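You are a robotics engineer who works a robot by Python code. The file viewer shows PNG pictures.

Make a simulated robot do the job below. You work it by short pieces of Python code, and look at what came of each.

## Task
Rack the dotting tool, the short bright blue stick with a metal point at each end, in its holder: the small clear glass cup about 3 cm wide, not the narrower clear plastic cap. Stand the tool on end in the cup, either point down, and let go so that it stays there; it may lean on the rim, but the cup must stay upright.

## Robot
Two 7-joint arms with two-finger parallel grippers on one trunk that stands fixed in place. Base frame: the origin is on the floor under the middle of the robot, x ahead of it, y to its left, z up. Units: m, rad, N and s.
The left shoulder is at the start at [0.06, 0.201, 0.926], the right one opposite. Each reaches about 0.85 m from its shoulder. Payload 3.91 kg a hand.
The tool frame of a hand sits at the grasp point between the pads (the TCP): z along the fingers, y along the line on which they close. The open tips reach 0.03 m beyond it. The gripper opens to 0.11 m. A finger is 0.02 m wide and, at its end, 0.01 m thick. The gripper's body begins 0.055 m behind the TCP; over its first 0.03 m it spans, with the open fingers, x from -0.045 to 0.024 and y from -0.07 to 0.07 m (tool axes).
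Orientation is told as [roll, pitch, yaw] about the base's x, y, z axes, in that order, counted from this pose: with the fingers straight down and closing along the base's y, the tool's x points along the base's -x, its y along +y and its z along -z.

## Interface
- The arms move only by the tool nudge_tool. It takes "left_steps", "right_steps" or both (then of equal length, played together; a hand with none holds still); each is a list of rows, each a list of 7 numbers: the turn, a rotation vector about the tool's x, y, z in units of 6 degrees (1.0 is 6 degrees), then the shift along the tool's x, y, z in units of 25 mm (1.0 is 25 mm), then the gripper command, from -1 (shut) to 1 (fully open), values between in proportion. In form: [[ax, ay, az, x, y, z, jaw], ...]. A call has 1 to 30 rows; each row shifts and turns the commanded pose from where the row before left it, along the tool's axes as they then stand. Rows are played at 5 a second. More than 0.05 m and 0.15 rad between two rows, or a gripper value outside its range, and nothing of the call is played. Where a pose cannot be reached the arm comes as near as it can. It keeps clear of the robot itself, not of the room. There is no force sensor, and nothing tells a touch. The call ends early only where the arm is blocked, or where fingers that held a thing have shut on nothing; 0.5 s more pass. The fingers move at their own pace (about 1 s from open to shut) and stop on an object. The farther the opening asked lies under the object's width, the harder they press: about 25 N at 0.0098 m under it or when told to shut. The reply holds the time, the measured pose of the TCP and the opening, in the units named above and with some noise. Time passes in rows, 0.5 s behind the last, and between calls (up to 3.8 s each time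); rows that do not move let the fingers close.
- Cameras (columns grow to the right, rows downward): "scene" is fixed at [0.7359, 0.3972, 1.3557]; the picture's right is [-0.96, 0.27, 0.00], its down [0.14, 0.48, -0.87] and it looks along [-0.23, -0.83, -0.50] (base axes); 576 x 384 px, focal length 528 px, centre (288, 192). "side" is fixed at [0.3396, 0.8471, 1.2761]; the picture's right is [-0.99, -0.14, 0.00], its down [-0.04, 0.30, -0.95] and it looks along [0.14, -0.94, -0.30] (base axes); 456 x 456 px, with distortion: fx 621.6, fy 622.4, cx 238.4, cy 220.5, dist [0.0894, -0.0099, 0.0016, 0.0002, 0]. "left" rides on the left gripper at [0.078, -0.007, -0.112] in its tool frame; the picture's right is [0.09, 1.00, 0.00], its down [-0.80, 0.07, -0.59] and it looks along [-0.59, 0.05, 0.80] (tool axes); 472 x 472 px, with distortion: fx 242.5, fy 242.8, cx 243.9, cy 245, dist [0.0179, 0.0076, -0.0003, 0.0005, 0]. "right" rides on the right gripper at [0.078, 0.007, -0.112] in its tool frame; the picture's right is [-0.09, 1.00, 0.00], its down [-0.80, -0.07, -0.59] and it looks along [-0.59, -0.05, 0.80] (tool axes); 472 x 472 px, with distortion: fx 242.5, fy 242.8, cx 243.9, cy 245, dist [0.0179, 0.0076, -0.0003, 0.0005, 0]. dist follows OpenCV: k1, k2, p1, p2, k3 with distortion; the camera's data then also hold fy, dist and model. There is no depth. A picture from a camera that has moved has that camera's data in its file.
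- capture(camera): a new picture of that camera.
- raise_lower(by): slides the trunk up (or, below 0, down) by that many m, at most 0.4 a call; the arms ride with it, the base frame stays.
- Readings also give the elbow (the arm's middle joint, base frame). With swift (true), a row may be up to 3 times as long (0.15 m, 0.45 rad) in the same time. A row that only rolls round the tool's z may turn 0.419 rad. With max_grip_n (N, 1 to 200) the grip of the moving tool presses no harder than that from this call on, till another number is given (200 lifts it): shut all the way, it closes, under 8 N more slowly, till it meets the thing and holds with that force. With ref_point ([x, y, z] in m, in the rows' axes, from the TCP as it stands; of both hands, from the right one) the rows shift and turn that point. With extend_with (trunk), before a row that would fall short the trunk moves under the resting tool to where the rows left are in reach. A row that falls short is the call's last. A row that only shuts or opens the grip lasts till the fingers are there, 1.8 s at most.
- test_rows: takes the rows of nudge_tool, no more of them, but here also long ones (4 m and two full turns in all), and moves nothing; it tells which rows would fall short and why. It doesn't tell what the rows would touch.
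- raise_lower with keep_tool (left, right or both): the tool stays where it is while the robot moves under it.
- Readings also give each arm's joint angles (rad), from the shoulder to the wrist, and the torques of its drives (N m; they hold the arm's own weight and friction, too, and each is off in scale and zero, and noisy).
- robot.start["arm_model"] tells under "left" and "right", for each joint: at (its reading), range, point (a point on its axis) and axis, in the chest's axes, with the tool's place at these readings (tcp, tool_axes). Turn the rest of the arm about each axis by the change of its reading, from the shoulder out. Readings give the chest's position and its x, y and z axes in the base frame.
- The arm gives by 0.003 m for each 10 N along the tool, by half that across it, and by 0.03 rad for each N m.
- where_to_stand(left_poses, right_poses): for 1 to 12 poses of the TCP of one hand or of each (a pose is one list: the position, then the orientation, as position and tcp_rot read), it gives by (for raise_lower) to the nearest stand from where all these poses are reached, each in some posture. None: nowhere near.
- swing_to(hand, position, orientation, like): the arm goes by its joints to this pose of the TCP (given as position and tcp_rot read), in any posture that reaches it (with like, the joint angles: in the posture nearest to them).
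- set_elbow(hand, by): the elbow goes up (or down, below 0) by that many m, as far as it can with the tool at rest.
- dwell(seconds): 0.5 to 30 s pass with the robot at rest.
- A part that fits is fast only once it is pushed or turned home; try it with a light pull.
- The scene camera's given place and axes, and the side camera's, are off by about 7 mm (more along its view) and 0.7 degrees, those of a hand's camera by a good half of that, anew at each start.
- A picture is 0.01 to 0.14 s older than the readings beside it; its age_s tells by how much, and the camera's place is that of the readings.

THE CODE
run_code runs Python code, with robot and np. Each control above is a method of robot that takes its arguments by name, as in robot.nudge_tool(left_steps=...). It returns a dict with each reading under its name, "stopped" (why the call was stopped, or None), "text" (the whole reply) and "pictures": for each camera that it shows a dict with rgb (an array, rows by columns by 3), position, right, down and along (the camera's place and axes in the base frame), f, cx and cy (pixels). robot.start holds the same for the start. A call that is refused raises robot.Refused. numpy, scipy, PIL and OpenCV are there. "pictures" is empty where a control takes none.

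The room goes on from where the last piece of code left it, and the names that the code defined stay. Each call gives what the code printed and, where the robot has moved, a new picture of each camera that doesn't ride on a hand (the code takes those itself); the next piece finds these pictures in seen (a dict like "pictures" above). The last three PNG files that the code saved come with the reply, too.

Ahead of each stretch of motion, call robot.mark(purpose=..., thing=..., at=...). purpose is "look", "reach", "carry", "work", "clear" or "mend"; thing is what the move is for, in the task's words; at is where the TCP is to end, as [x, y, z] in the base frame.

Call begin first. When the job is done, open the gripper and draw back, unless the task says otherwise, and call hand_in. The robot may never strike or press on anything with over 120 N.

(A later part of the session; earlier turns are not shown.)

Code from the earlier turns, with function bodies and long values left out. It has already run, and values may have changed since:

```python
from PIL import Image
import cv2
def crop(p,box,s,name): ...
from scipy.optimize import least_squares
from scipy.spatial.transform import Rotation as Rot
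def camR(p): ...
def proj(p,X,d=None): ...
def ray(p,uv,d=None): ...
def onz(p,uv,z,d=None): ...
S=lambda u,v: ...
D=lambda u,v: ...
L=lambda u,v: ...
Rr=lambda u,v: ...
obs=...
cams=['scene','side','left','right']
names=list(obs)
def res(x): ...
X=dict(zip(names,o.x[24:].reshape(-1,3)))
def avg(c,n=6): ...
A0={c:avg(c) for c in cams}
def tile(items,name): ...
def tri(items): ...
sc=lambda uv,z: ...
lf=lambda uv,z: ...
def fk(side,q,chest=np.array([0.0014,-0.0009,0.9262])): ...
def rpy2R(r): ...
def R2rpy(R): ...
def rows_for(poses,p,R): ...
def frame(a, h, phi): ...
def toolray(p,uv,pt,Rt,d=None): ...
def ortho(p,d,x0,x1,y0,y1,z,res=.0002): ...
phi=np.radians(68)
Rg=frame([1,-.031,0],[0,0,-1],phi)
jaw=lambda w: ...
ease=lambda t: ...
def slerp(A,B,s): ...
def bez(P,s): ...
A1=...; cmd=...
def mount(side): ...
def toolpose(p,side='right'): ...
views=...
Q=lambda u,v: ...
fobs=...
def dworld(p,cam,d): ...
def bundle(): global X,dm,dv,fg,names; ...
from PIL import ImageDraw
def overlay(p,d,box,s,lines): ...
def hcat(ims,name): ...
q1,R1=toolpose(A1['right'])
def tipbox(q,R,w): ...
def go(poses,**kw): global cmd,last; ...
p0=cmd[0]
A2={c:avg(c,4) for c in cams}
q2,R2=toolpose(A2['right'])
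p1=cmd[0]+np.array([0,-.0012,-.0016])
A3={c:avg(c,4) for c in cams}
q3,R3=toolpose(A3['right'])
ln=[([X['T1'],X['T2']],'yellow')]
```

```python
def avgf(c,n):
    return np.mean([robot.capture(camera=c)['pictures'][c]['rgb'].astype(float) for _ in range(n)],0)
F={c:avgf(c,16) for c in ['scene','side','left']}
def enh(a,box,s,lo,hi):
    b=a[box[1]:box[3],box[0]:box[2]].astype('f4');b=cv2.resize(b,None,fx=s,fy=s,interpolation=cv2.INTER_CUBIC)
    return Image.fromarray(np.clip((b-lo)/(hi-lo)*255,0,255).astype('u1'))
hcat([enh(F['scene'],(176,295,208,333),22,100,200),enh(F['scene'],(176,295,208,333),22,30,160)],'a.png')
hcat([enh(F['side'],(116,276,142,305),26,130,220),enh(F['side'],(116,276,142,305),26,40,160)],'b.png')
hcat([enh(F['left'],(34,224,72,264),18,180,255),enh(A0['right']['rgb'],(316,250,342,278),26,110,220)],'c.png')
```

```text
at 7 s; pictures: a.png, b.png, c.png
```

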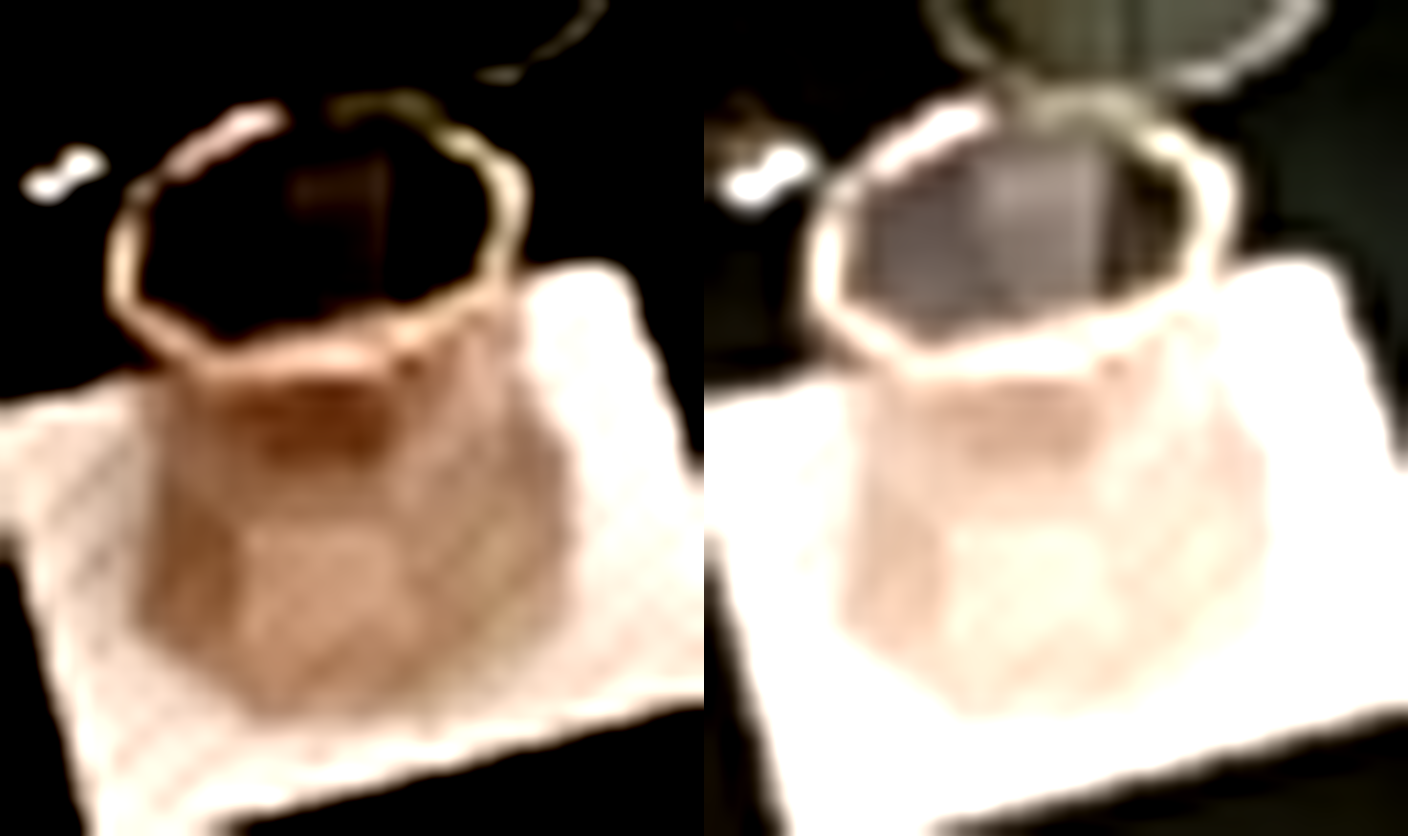

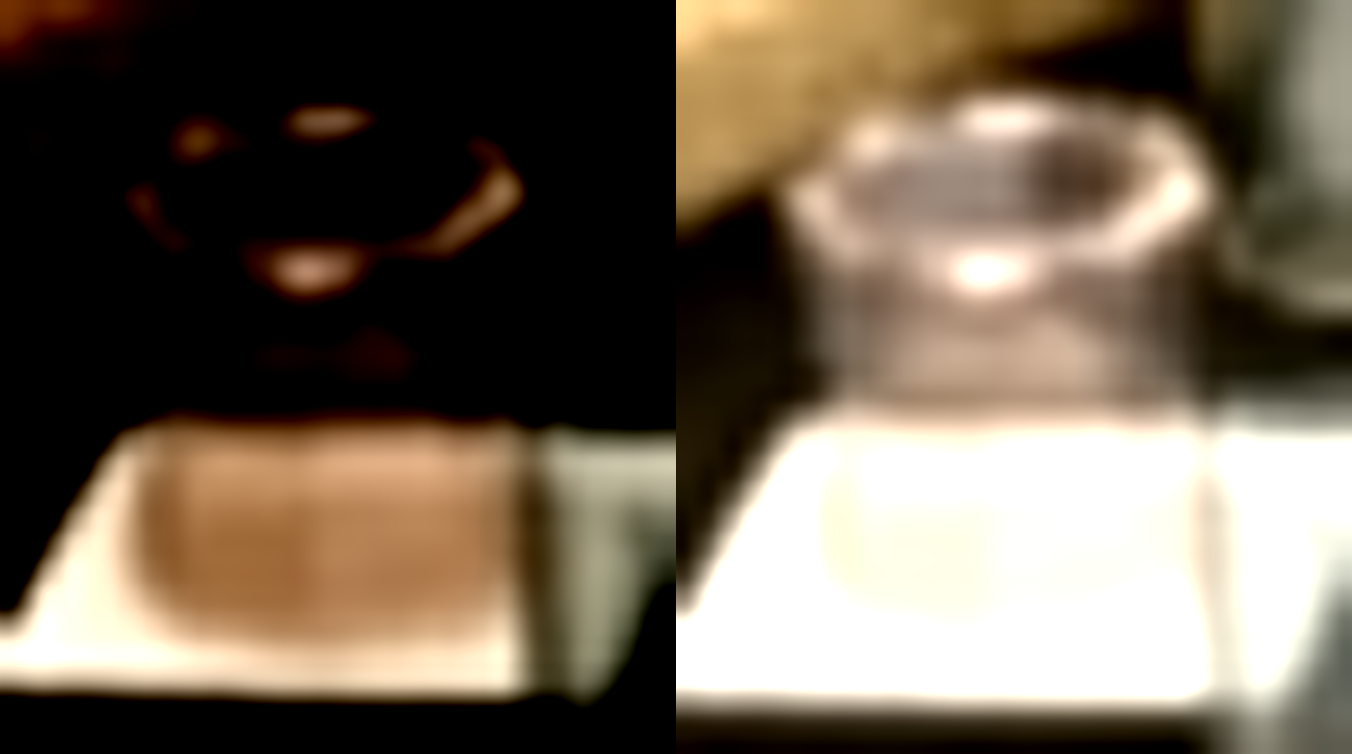

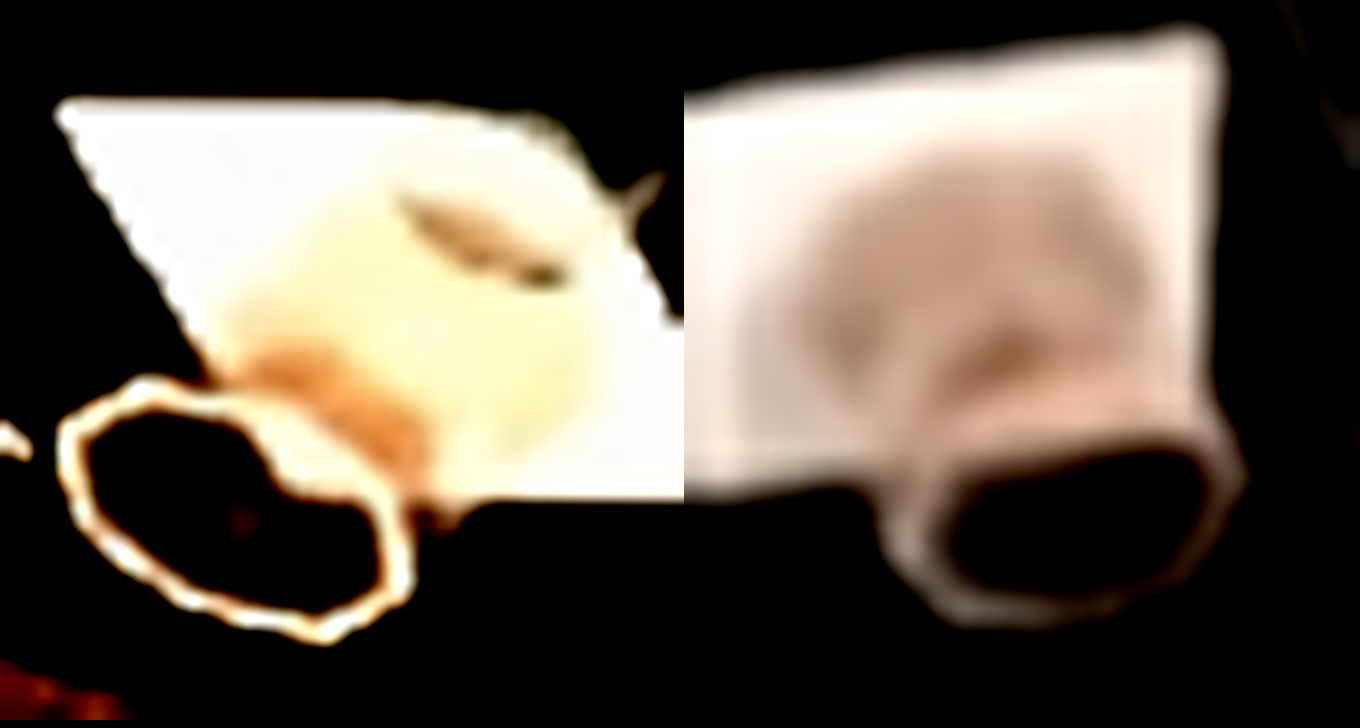

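```python
views['r2']=(A2['right'],'right')
Q2=lambda u,v:(190+u/7,150+v/7)
obs['T1']['r2']=Q2(298,148);obs['B1']['r2']=Q2(328,325);obs['B2']['r2']=Q2(390,770);obs['T2']['r2']=Q2(397,830);obs['cbox_fp']['r2']=Q2(310,897);obs['yend']['r2']=Q2(555,188)
fobs=[f for f in fobs if not(f[0]=='r1' and f[3]>0)]
def bundle():
    global names,X,dv,fg,dm
    names=list(obs);vs=list(views);nv=len(vs)
    def un(x):
        dm=dict(zip(cams,x[:24].reshape(4,6)));e=x[24:24+6*nv].reshape(-1,6)
        dv={v:dworld(views[v][0],views[v][1],dm[views[v][1]])+e[i] for i,v in enumerate(vs)}
        return dm,e,dv,x[24+6*nv:26+6*nv],x[26+6*nv:].reshape(-1,3)
    def fpt(hv,e,fg,sx,y):
        p=views[hv][0];q,R=toolpose(p,views[hv][1]);ee=e[vs.index(hv)]
        W=q+R@np.array([sx*fg[0],y,fg[1]]);return W+ee[:3]+np.cross(ee[3:],W-p['position'])
    def res(x):
        dm,e,dv,fg,XX=un(x);r=[]
        for i,n in enumerate(names):
            for v,uv in obs[n].items(): r+=list((proj(views[v][0],XX[i],dv[v])[0]-uv)/.5)
            if n in('speck','cbox_fp'): r.append((XX[i,2]-.7501)/.0004)
            if n in('T1','T2','B1','B2'): r.append((XX[i,2]-.7546)/.0004)
        for v,hv,sx,y,uv in fobs: r+=list((proj(views[v][0],fpt(hv,e,fg,sx,y),dv[v])[0]-uv)/.5)
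        for j,c in enumerate(cams):
            s=1 if j<2 else .55
            r+=list(dm[c][:3]/(.005*s))+list(dm[c][3:]/(.008*s))
        r+=list((e[:,:3]/.0004).ravel())+list((e[:,3:]/.0015).ravel())+[(fg[0]-.01)/.001,(fg[1]-.03)/.0005]
        return np.array(r)
    x0=np.r_[np.zeros(24+6*nv),.01,.03,np.concatenate([X.get(n,[.6,-.2,.76]) for n in names])]
    o=least_squares(res,x0,loss='soft_l1',x_scale=.001)
    dm,e,dv,fg,XX=un(o.x);X=dict(zip(names,XX))
    print(dm,'finger',fg,o.cost)
    for i,n in enumerate(names): print(n,X[n],np.round(np.concatenate([proj(views[v][0],X[n],dv[v])[0]-uv for v,uv in obs[n].items()]),1))
bundle()
C=X['rim'].copy()
rowsim=[]
for c,lo,hi,a in [('scene',70,190,F['scene']),('side',50,150,F['side']),('side',140,200,F['side']),('left',170,255,F['left']),('right',110,200,A0['right']['rgb'].astype(float))]:
    pp=dict(A0[c],rgb=np.clip((a-lo)/(hi-lo)*255,0,255).astype('u1'));ims=[]
    for z in [C[2],.772,.768,.764,.760,.7505]:
        im=ortho(pp,dv[c],C[0]-.022,C[0]+.02199,C[1]-.022,C[1]+.02199,z).copy()
        for rr in(5,10,15): cv2.circle(im,(110,110),rr*5,(0,200,255),1)
        ims.append(im)
    rowsim.append(np.hstack(ims))
Image.fromarray(np.vstack(rowsim)).save('a.png')
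```

```text
{'scene': array([ 0.0036, -0.0007,  0.002 , -0.003 , -0.0039,  0.0031]), 'side': array([ 0.0033, -0.0033,  0.0004,  0.0034,  0.0023, -0.0024]), 'left': array([ 0.0016,  0.    ,  0.0001,  0.0017, -0.0041, -0.0034]), 'right': array([ 0.001 , -0.0002,  0.0042,  0.002 ,  0.0033,  0.0064])} finger [0.0093 0.0285] 36.11508875830215
T1 [ 0.4663 -0.2049  0.7543] [ 0.1 -0.3  0.7  0.1 -0.1  0.1  0.2  0.4 -0.2 -0.1  0.3  0.1]
B1 [ 0.4848 -0.2053  0.7547] [-0.2 -0.3 -1.1  0.1  0.  -0.3  0.1  0.3  0.   0.  -0.  -0.2]
B2 [ 0.5649 -0.2084  0.7545] [-0.2  0.4  0.1  0.  -0.1 -0.4 -0.2 -0.4 -0.1  0.5  0.2  0.1]
red [ 0.5807 -0.1732  0.7584] [ 0.1  0.1  0.3  0.1 -0.1  0.3  0.   0. ]
blob [ 0.5591 -0.1542  0.7613] [ 0.   0.1  0.   0.  -0.   0.   0.   0. ]
orange [ 0.5249 -0.1935  0.7552] [-0.2  0.  -0.1 -0.3  0.1 -0.1 -0.  -0.3]
yend [ 0.4717 -0.1862  0.7559] [ 0.5 -0.  -0.1 -0.1  0.5  0.  -0.1 -0.7  0.1 -0.  -0.2  0.2]
ytip [ 0.5439 -0.0328  0.7542] [-0.4 -0.  -0.2 -0.4  2.7  1.2 -0.1 -0.2]
rim [ 0.7212 -0.2612  0.7816] [ 0.   0.4  0.  -0.2 -0.1  0.5 -0.1 -0.6]
pad_nm [ 0.698  -0.2893  0.7483] [-0.   0.  -0.1  0.1  0.  -0.1]
pad_fm [ 0.7473 -0.284   0.7492] [-0.1 -0.1  0.1 -0.1]
pad_fp [ 0.7411 -0.2363  0.7495] [-0.1 -0.1  0.1  0.1  0.2  0.1]
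pad_np [ 0.6945 -0.2407  0.7498] [ 0.  -0.1  0.   0.1]
nail [ 0.6618 -0.2838  0.7496] [ 0.2  0.  -0.   0.2 -0.1  0.4 -0.  -0.1]
captop [ 0.6861 -0.2292  0.7783] [ 0.  -0.4 -0.2  0.1  0.2 -0.2]
capbot [ 0.6868 -0.231   0.7489] [-0.3 -0.7 -0.  -0.1  0.7 -0.7]
spraybot [ 0.7089 -0.3245  0.7496] [ 0.1  0.2  0.2  0.2 -0.2  0.5]
T2 [ 0.5815 -0.2093  0.7545] [-0.5  0.1  0.1  0.1  0.1 -0.1]
yfer [ 0.5397 -0.0425  0.7543] [ 0.1 -0.   0.1 -0.  -0.5  0.3  0.1 -0.1]
speck [ 0.5286 -0.0998  0.75  ] [ 0.1  0.  -0.2  0.1]
cbox_fp [ 0.6099 -0.2254  0.7502] [-0.1  0.2  0.4 -0.1  0.1  0.2 -0.2 -0.1]
at 7 s; pictures: a.png
```

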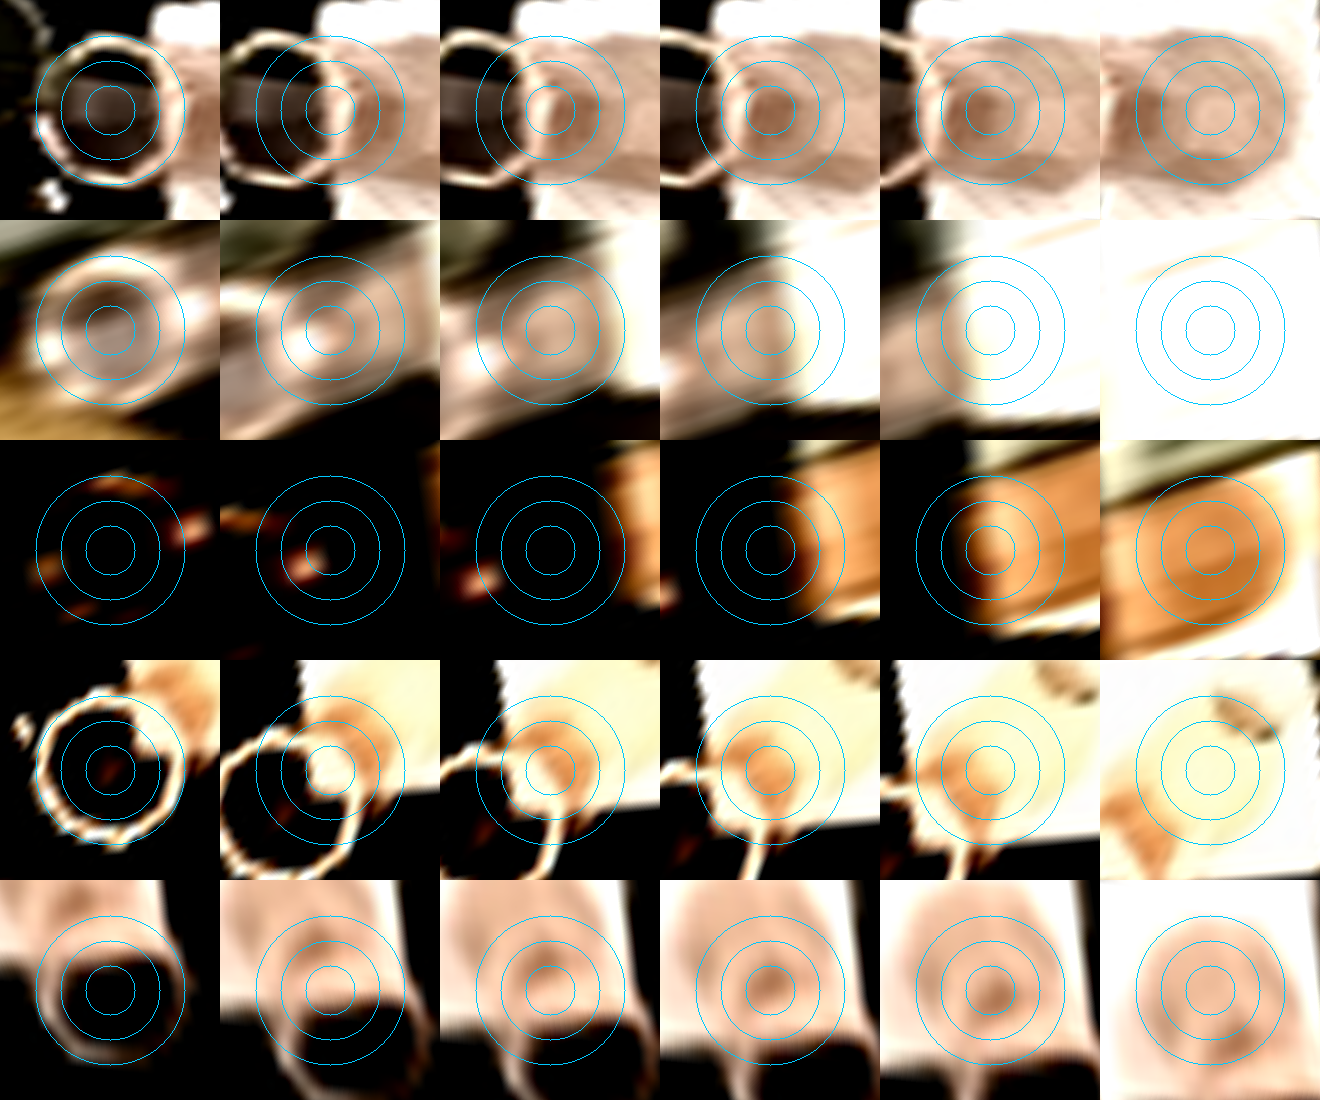

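```python
tipL=R3.T@(X['T2']-q3);topL=R3.T@(X['T1']-q3);tipL[1]=0;topL[1]=0
aL=(tipL-topL)/np.linalg.norm(tipL-topL);print(tipL,topL,np.degrees(np.arccos(aL[2])),np.linalg.norm(tipL-topL))
gL=tipL-aL*.083
C=np.array([.7210,-.2613,.7816])
ld=np.array([-np.sin(np.radians(14)),np.cos(np.radians(14)),0]);hh=np.array([np.cos(np.radians(9)),np.sin(np.radians(9)),0])
def place(tip,th):
    a=-ld*np.sin(np.radians(th))-np.array([0,0,np.cos(np.radians(th))]);R=frame(a,hh,phi);return np.array(tip)-R@tipL,R
ph,Rh=place(C+[0,0,.014],12)
g0=cmd[0]+Rg@gL;g1=ph+Rh@gL
print(np.degrees(Rot.from_matrix(Rg.T@Rh).as_rotvec()),g0,g1)
def carry(t):
    g=bez([g0,g0+[0,0,.13],g1+[-.11,.03,.03],g1+[-.005,0,.03],g1],t)
    u=np.clip((t-.05)/.88,0,1);u=.5*u+.5*ease(u)
    R=slerp(Rg,Rh,u);return g-R@gL,R
def campose(q,R):
    c,M=mount('right');W=M@R.T;return dict(A0['right'],position=q+R@c,right=W[0],down=W[1],along=W[2])
bodyL=np.array([[x,y,z] for x in(-.045,.024) for y in(-.07,.07) for z in(-.055,-.085)])
for t in np.linspace(0,1,21):
    q,R=carry(t);cp=campose(q,R);B=q+bodyL@R.T
    print(round(t,2),'tip',q+R@tipL,'body minz %.3f maxx %.3f'%(B[:,2].min(),B[:,0].max()),'cam',cp['position'],'cup px',np.round(proj(cp,C)[0]),np.round(proj(cp,C-[0,0,.03])[0]),round(np.linalg.norm(cp['position']-C),3))
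ps=[(*carry(t),-1) for t in np.linspace(0,1,27)[1:]]+[(*place(C+[0,0,-.005],20),-1),(*place(C-ld*.006+[0,0,-.014],33),-1)]
print(robot.test_rows(right_steps=rows_for(ps,*cmd))['text'])
```

```text
[-0.075   0.      0.0598] [0.032  0.     0.0168] 68.12741607789219 0.1152555230828014
[-66.9145  -0.9966 149.6947] [ 0.4995 -0.2054  0.7521] [ 0.717  -0.2445  0.8768]
0.0 tip [ 0.5825 -0.208   0.7523] body minz 0.822 maxx 0.514 cam [ 0.377  -0.1948  0.854 ] cup px [222. 334.] [222. 312.] 0.358
0.05 tip [ 0.584  -0.2081  0.7767] body minz 0.846 maxx 0.515 cam [ 0.3786 -0.1949  0.8784] cup px [222. 316.] [223. 295.] 0.362
0.1 tip [ 0.5881 -0.214   0.7981] body minz 0.863 maxx 0.524 cam [ 0.3835 -0.1943  0.9004] cup px [232. 302.] [230. 283.] 0.364
0.15 tip [ 0.5942 -0.2215  0.8163] body minz 0.875 maxx 0.535 cam [ 0.3912 -0.1938  0.9199] cup px [240. 289.] [237. 271.] 0.364
0.2 tip [ 0.6017 -0.2304  0.831 ] body minz 0.884 maxx 0.549 cam [ 0.4014 -0.1936  0.9371] cup px [248. 278.] [243. 261.] 0.362
0.25 tip [ 0.6099 -0.2401  0.8424] body minz 0.891 maxx 0.563 cam [ 0.4137 -0.1938  0.9523] cup px [254. 266.] [246. 251.] 0.358
0.3 tip [ 0.6185 -0.25    0.8503] body minz 0.894 maxx 0.576 cam [ 0.4279 -0.1945  0.9657] cup px [258. 256.] [248. 242.] 0.352
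0.35 tip [ 0.6271 -0.2596  0.8549] body minz 0.896 maxx 0.589 cam [ 0.4436 -0.1958  0.9773] cup px [259. 246.] [247. 234.] 0.346
0.4 tip [ 0.6355 -0.2682  0.8565] body minz 0.897 maxx 0.600 cam [ 0.4604 -0.1979  0.9873] cup px [257. 238.] [244. 229.] 0.338
0.45 tip [ 0.6437 -0.2752  0.8555] body minz 0.892 maxx 0.609 cam [ 0.4779 -0.2008  0.9958] cup px [254. 232.] [239. 226.] 0.33
0.5 tip [ 0.6517 -0.2802  0.8523] body minz 0.884 maxx 0.616 cam [ 0.4956 -0.2043  1.0027] cup px [249. 229.] [234. 226.] 0.321
0.55 tip [ 0.6596 -0.283   0.8476] body minz 0.876 maxx 0.621 cam [ 0.5133 -0.2086  1.0081] cup px [243. 229.] [228. 229.] 0.312
0.6 tip [ 0.6676 -0.2836  0.8419] body minz 0.870 maxx 0.624 cam [ 0.5304 -0.2133  1.012 ] cup px [239. 232.] [224. 236.] 0.303
0.65 tip [ 0.6758 -0.2823  0.8357] body minz 0.865 maxx 0.628 cam [ 0.5466 -0.2184  1.0144] cup px [235. 238.] [222. 244.] 0.294
0.7 tip [ 0.6842 -0.2795  0.8295] body minz 0.862 maxx 0.635 cam [ 0.5615 -0.2235  1.0154] cup px [234. 245.] [223. 253.] 0.286
0.75 tip [ 0.6925 -0.2756  0.8234] body minz 0.860 maxx 0.641 cam [ 0.575  -0.2285  1.015 ] cup px [234. 253.] [225. 263.] 0.277
0.8 tip [ 0.7006 -0.2712  0.8176] body minz 0.859 maxx 0.646 cam [ 0.5867 -0.2331  1.0134] cup px [237. 261.] [230. 271.] 0.269
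0.85 tip [ 0.7079 -0.2668  0.8121] body minz 0.858 maxx 0.649 cam [ 0.5964 -0.2371  1.0106] cup px [241. 268.] [235. 278.] 0.262
0.9 tip [ 0.7139 -0.2627  0.8065] body minz 0.857 maxx 0.652 cam [ 0.6038 -0.2403  1.0068] cup px [246. 272.] [242. 283.] 0.255
0.95 tip [ 0.7185 -0.2609  0.8012] body minz 0.854 maxx 0.654 cam [ 0.6089 -0.2422  1.002 ] cup px [249. 274.] [245. 286.] 0.248
1.0 tip [ 0.721  -0.2613  0.7956] body minz 0.849 maxx 0.657 cam [ 0.6113 -0.2426  0.9965] cup px [249. 274.] [245. 286.] 0.242
every row is in reach
at 7 s; pictures: scene, side
```

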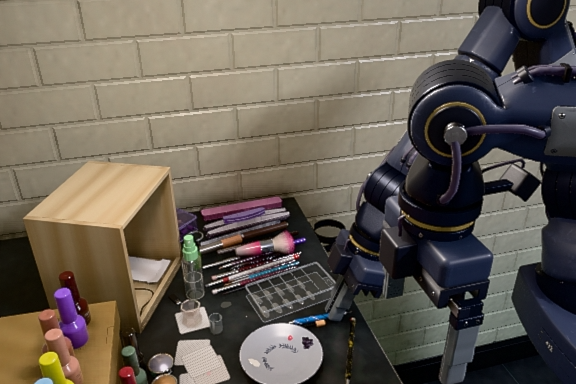

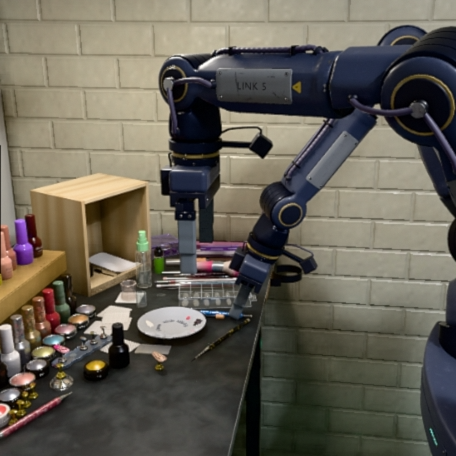

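```python
ph,Rh=place(C+[0,0,.018],12);g1=ph+Rh@gL
def carry(t):
    g=bez([g0,g0+[0,0,.13],g1+[-.11,.03,.03],g1+[-.005,0,.03],g1],t)
    u=np.clip((t-.10)/.86,0,1);u=.7*u+.3*ease(u)
    R=slerp(Rg,Rh,u);return g-R@gL,R
pf,Rf=place(C-ld*.005+[0,0,-.014],30)
robot.mark(purpose='carry',thing='dotting tool',at=[float(v) for v in pf])
go([(*carry(.1*s),-1) for s in(.12,.42,.78,1)])
A4={c:avg(c,3) for c in cams}
q4,R4=toolpose(A4['right']);ln=[([q4+R4@topL,q4+R4@tipL],'yellow')]
hcat([overlay(A4['scene'],dv['scene'],(275,270,365,335),7,ln),overlay(A4['side'],dv['side'],(185,275,260,330),7,ln),overlay(A4['right'],dworld(A4['right'],'right',dm['right']),(205,160,285,290),5,ln)],'a.png')
```

```text
stopped None cmd [ 0.4966 -0.2057  0.8258] [-0.    -0.384 -0.031]
time: 8.1
right_position: [0.4944, -0.2055, 0.8276]
right_tcp_rot: [0.002, -0.379, -0.029]
right_gripper_width: 0.0063
right_joint angles: [-0.363, 0.44, -0.347, 1.937, -0.503, 0.464, 0.452]
right_joint torques: [-3.74, -9.84, 1.8, -5.14, 0.03, -0.32, -0.02]
right_elbow: [0.1939, -0.2619, 1.2319]
right joints allow a turn about the tool's z of: [3.84, -3.84]
chest position: [0.0016, -0.0005, 0.9262]
at 8 s; pictures: scene, side, a.png
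```

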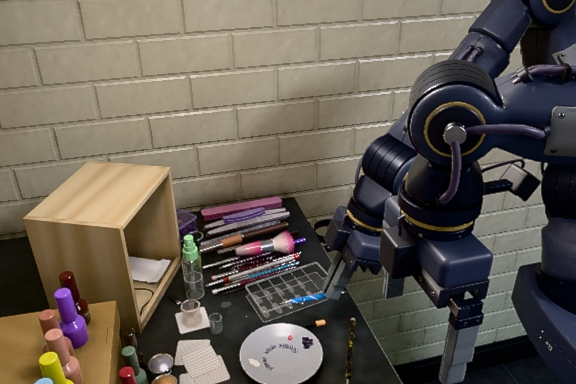

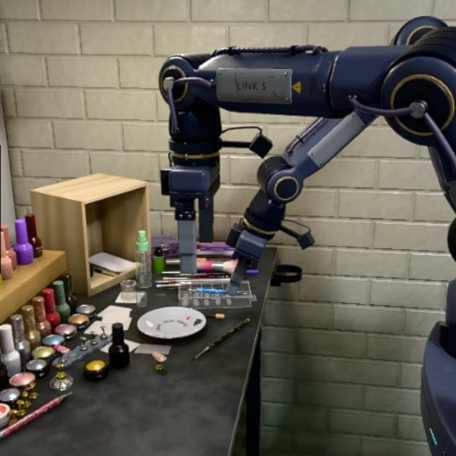

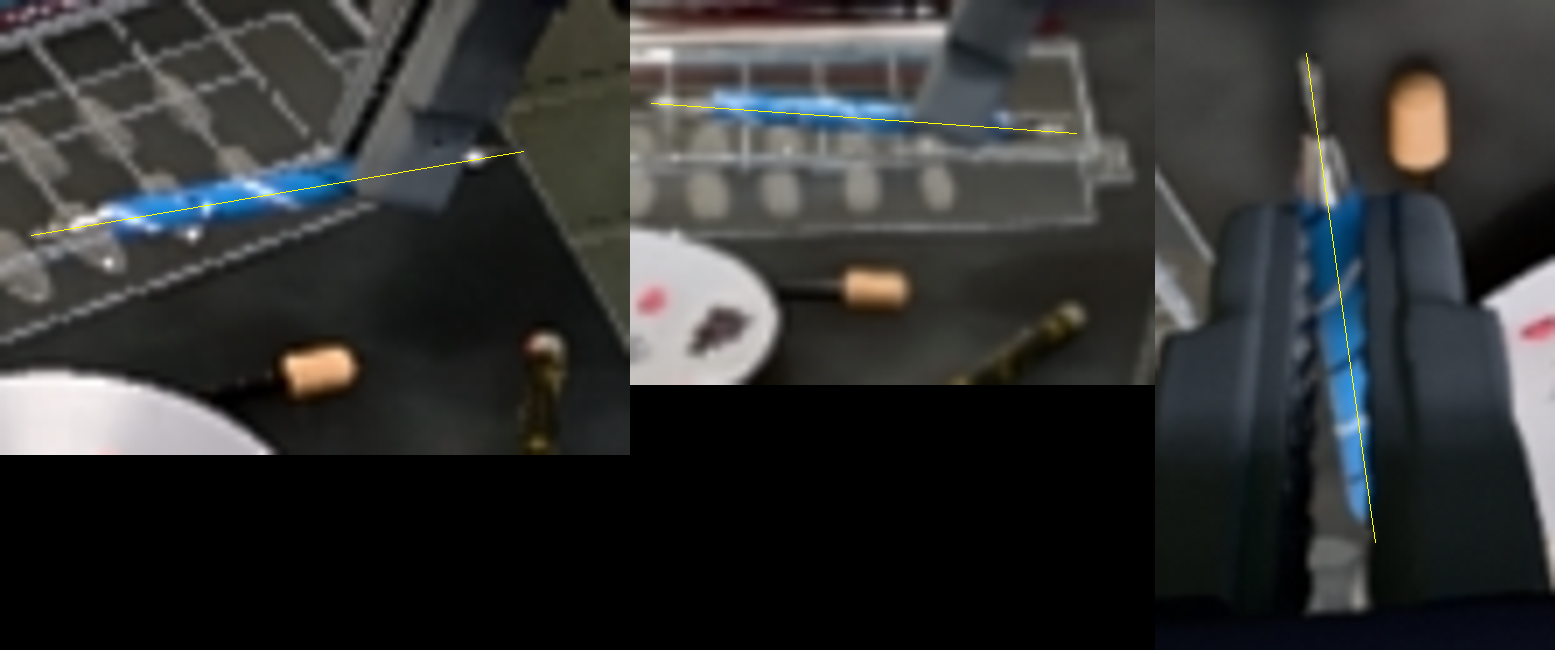

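```python
N=28
w=np.minimum(1,np.minimum((np.arange(N)+.8)/3,(N-np.arange(N)-.4)/4));ts=.1+.9*np.cumsum(w)/w.sum()
ps=[(*carry(t),-1) for t in ts]
rows=np.array(rows_for(ps,*cmd));print(np.radians(np.linalg.norm(rows[:,:3],axis=1)*6).max(),np.linalg.norm(rows[:,3:6],axis=1).max()*.025)
tips=np.array([q+R@tipL for q,R,_ in ps]);print('spray clearance',np.linalg.norm(tips[:,:2]-X['spraybot'][:2],axis=1).min()-.015)
t=robot.test_rows(right_steps=rows.tolist())['text'];print(t)
if 'every row' in t:
    go(ps)
    A5={c:avg(c,5) for c in cams}
    q5,R5=toolpose(A5['right']);ln=[([q5+R5@topL],'yellow'),([q5+R5@tipL],'yellow'),([C],'red')]
    print(q5+R5@tipL)
    hcat([overlay(A5['scene'],dv['scene'],(165,230,225,335),8,ln),overlay(A5['side'],dv['side'],(108,215,158,310),8,ln),overlay(dict(A0['left'],rgb=A5['left']['rgb']),dv['left'],(0,215,80,320),8,ln)],'a.png')
    overlay(A5['right'],dworld(A5['right'],'right',dm['right']),(150,150,350,300),5,ln).save('b.png')
```

```text
0.13822796200589402 0.013494033743888698
spray clearance 0.02844222038729055
every row is in reach
stopped None cmd [ 0.6894 -0.2471  0.889 ] [ 0.5344  1.152  -2.4888]
time: 13.9
right_position: [0.688, -0.2471, 0.8899]
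right_tcp_rot: [0.539, 1.151, -2.485]
right_gripper_width: 0.0063
right_joint angles: [0.848, 1.11, 1.267, 1.656, 0.649, -0.681, 1.025]
right_joint torques: [-5.25, -16.41, 7.51, -0.93, -0.74, 0.39, 0.02]
right_elbow: [0.2603, -0.4658, 0.9872]
right joints allow a turn about the tool's z of: [3.142, -6.283]
chest position: [0.0019, -0.0002, 0.9254]
[ 0.7201 -0.2625  0.8   ]
at 14 s; pictures: scene, side, a.png, b.png
```

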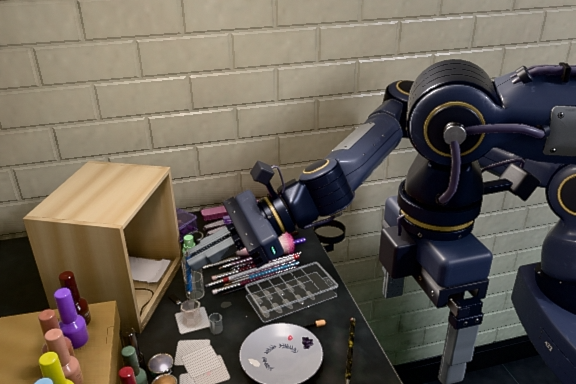

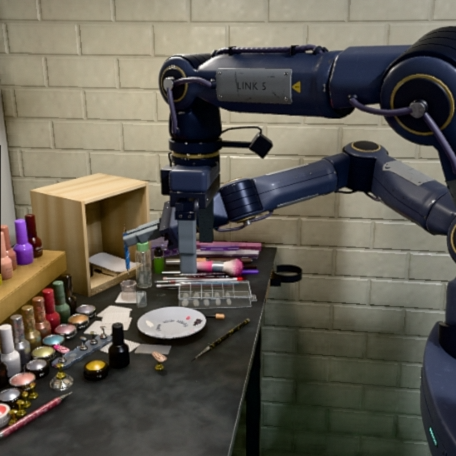

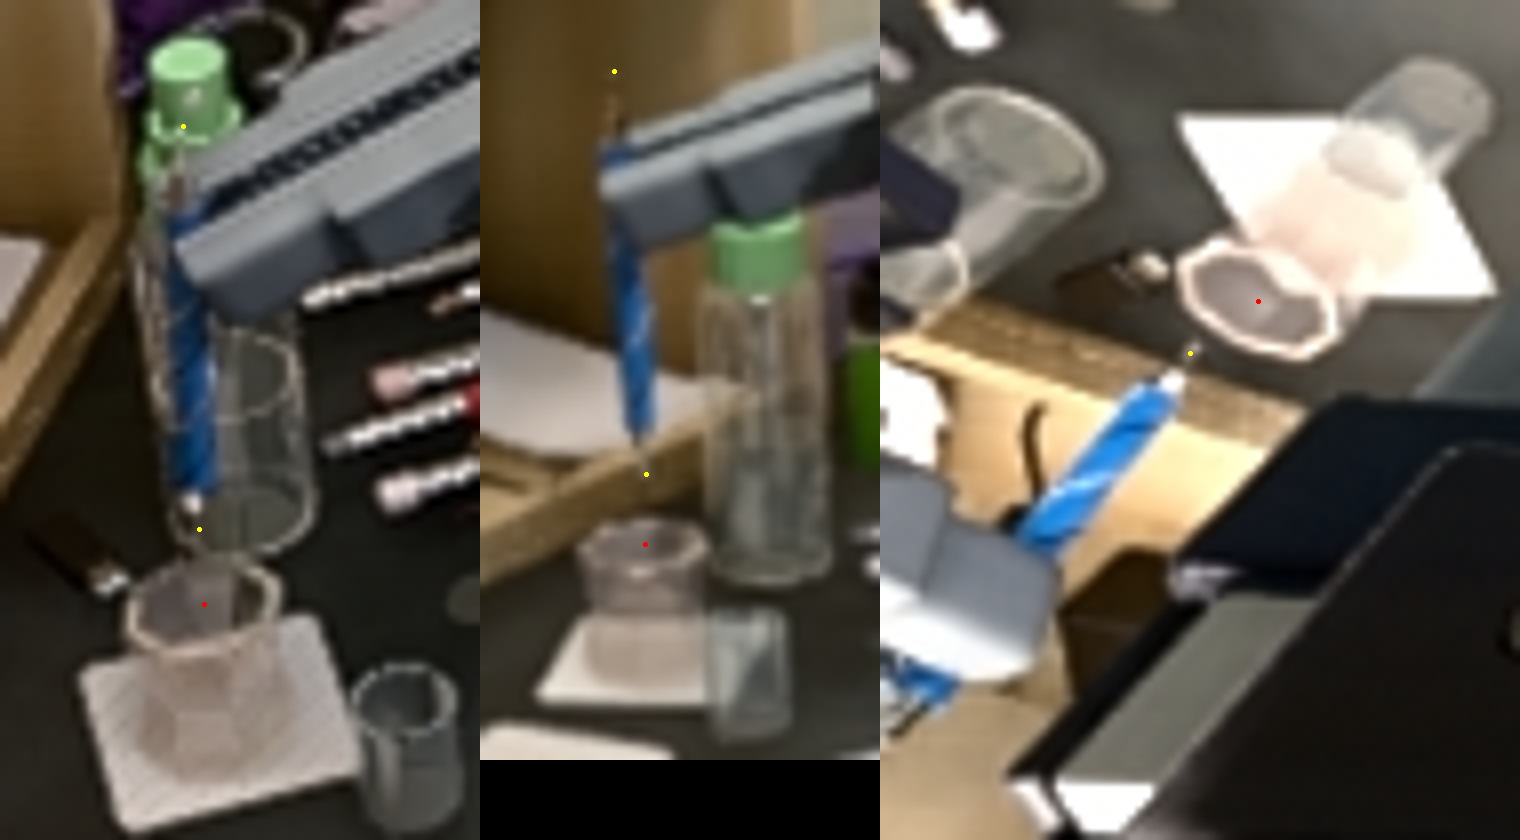

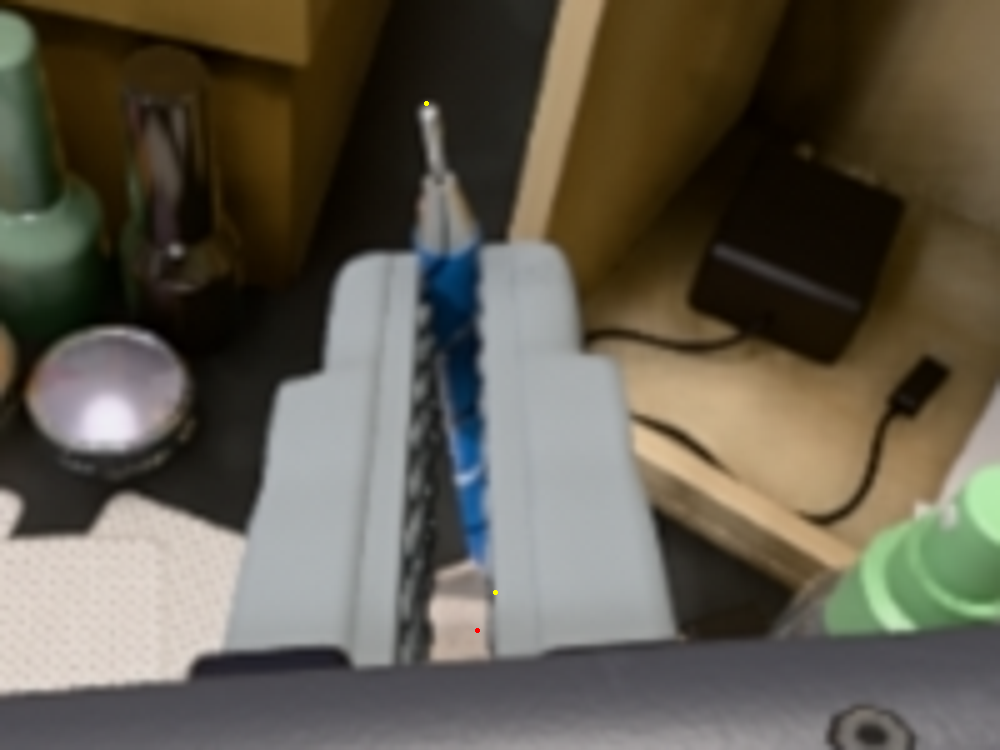

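```python
B2L=tipL-aL*.0166;B1L=topL+aL*.0185
def rodlines(q,R):
    return [([q+R@v],'yellow') for v in(tipL,B2L,B1L,topL)]
ring=lambda c,r:[c+[r*np.cos(t),r*np.sin(t),0] for t in np.linspace(0,2*np.pi,33)]
ln=rodlines(q5,R5)+[(ring(C,.014),'red')]
hcat([overlay(A5['scene'],dv['scene'],(175,275,205,318),18,ln),overlay(A5['side'],dv['side'],(116,252,141,292),18,ln),overlay(dict(A0['left'],rgb=A5['left']['rgb']),dv['left'],(24,238,60,280),18,ln)],'a.png')
df=lambda c,B:np.clip(128+2*(A5[c]['rgb'].astype(float)-B*np.median(A5[c]['rgb'][240:300,20:60]/(B[240:300,20:60]+1))),0,255).astype('u1')
hcat([overlay(dict(A5['scene'],rgb=df('scene',F['scene'])),dv['scene'],(175,275,205,318),18,ln),overlay(dict(A5['side'],rgb=df('side',F['side'])),dv['side'],(116,252,141,292),18,ln),overlay(dict(A0['left'],rgb=df('left',F['left'])),dv['left'],(24,238,60,280),18,ln)],'b.png')
d5=dworld(A5['right'],'right',dm['right'])
st_=tri([(A0['scene'],(165+189/8,230+60/8),dv['scene']),(A5['right'],(150+1000/5,150+505/5),d5)]);print('spray top',st_)
jar=tri([(A0['scene'],(643/4,140+895/4),dv['scene']),(A5['right'],(150+107/5,150+390/5),d5)]);print('jar',jar)
k1=onz(A0['scene'],S(143,502),.7505,dv['scene']);print('wipe corner',k1,onz(A5['right'],(150+122/5,150+491/5),.7505,d5))
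overlay(A5['right'],d5,(0,0,472,320),3,[([k1],'red'),([np.r_[X['spraybot'][:2],.871]],'red')]).save('c.png')
```

```text
spray top [ 0.7085 -0.3222  0.8697]
jar [ 0.7758 -0.1704  0.7633]
wipe corner [ 0.7469 -0.2225  0.7505] [ 0.7572 -0.1775  0.7505]
at 14 s; pictures: a.png, b.png, c.png
```

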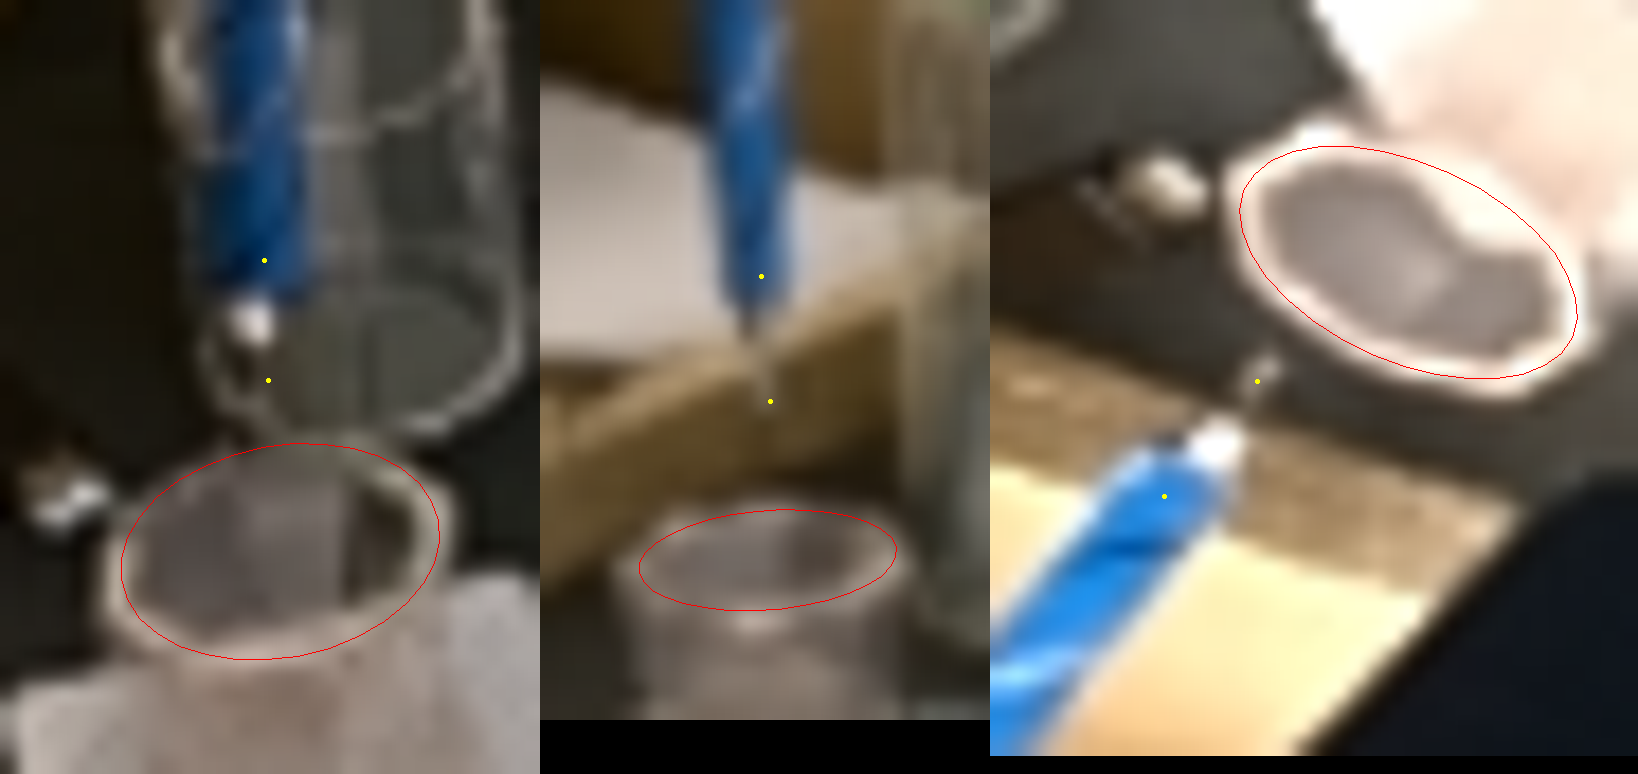

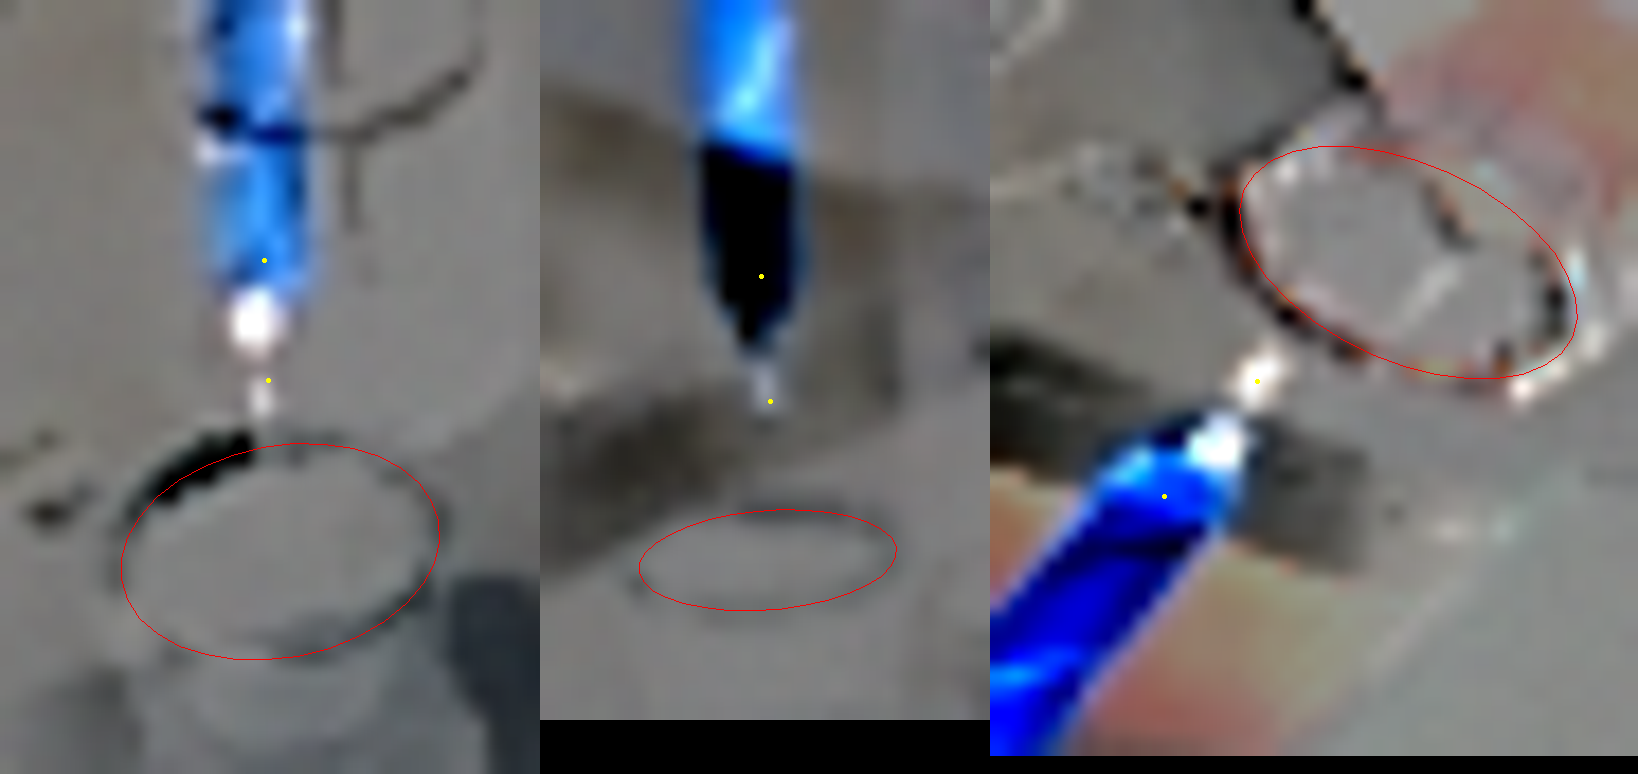

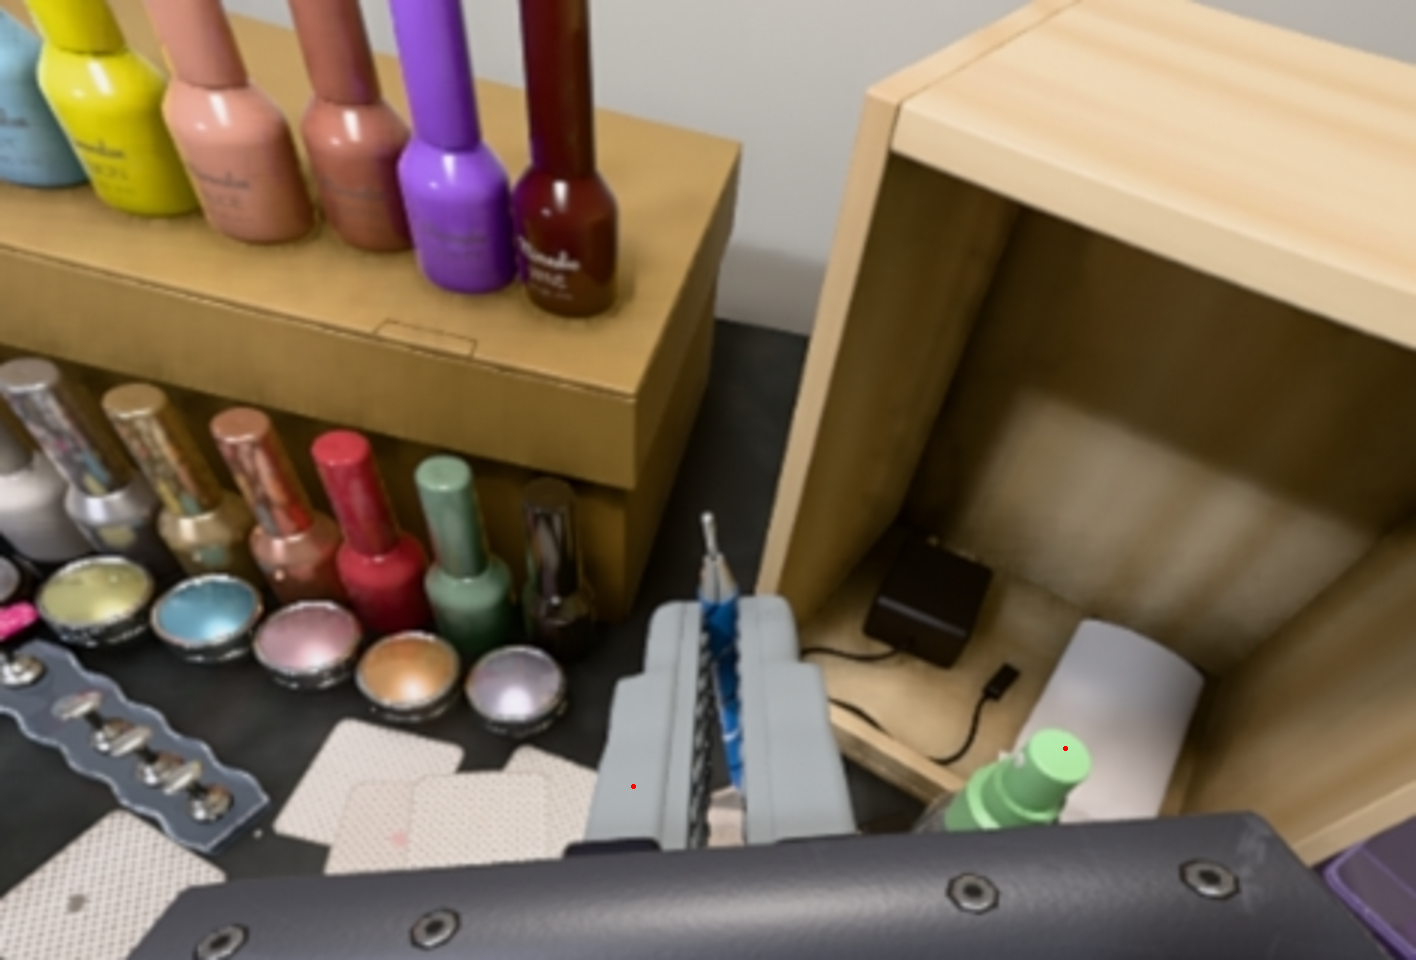

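```python
tm=tri([(A0['scene'],(175+261/18,275+408/18),dv['scene']),(A0['side'],(116+227/18,252+408/18),dv['side']),(A0['left'],(24+280/18,238+362/18),dv['left'])])
print('tip measured',tm,'by pose',q5+R5@tipL,'by command',cmd[0]+cmd[1]@tipL)
off=np.array([0.0,.0003,-.0012])
ta=cmd[0]+cmd[1]@tipL;tb=C-ld*.0045+[0,0,-.0135]-off
ps=[]
for i in range(1,10):
    s=ease(i/9);ps.append((*place(bez([ta,C+[0,0,-.002]-off,tb],s),12+18*min(1,s/.9)),-1))
t=robot.test_rows(right_steps=rows_for(ps,*cmd))['text'];print(t)
if 'every row' in t and np.linalg.norm(tm-ta-off)<.003:
    go(ps)
    A6={c:avg(c,5) for c in cams}
    q6,R6=toolpose(A6['right']);print(q6+R6@tipL)
    def show(A,ln,name='a.png'):
        hcat([overlay(A['scene'],dv['scene'],(168,255,228,337),10,ln),overlay(A['side'],dv['side'],(110,232,155,310),10,ln),overlay(dict(A0['left'],rgb=A['left']['rgb']),dv['left'],(15,215,82,305),9,ln)],name)
    show(A6,rodlines(q6,R6)+[(ring(C,.014),'red')])
    overlay(A6['right'],dworld(A6['right'],'right',dm['right']),(150,150,350,300),5,rodlines(q6,R6)+[(ring(C,.014),'red')]).save('b.png')
```

```text
tip measured [ 0.7207 -0.2631  0.7976] by pose [ 0.7201 -0.2625  0.8   ] by command [ 0.721  -0.2613  0.7996]
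every row is in reach
stopped None cmd [ 0.6841 -0.2262  0.8479] [ 1.0449  0.9564 -2.0314]
time: 15.9
right_position: [0.6844, -0.2271, 0.8488]
right_tcp_rot: [1.037, 0.958, -2.04]
right_gripper_width: 0.0063
right_joint angles: [0.782, 1.189, 1.15, 1.712, 0.333, -0.845, 1.016]
right_joint torques: [-5.61, -16.15, 7.46, -0.78, -0.81, 0.06, 0.01]
right_elbow: [0.2829, -0.4517, 0.9701]
right joints allow a turn about the tool's z of: [2.967, -6.283]
chest position: [0.0019, -0.0001, 0.9254]
[ 0.7223 -0.2667  0.7691]
at 16 s; pictures: scene, side, a.png, b.png
```

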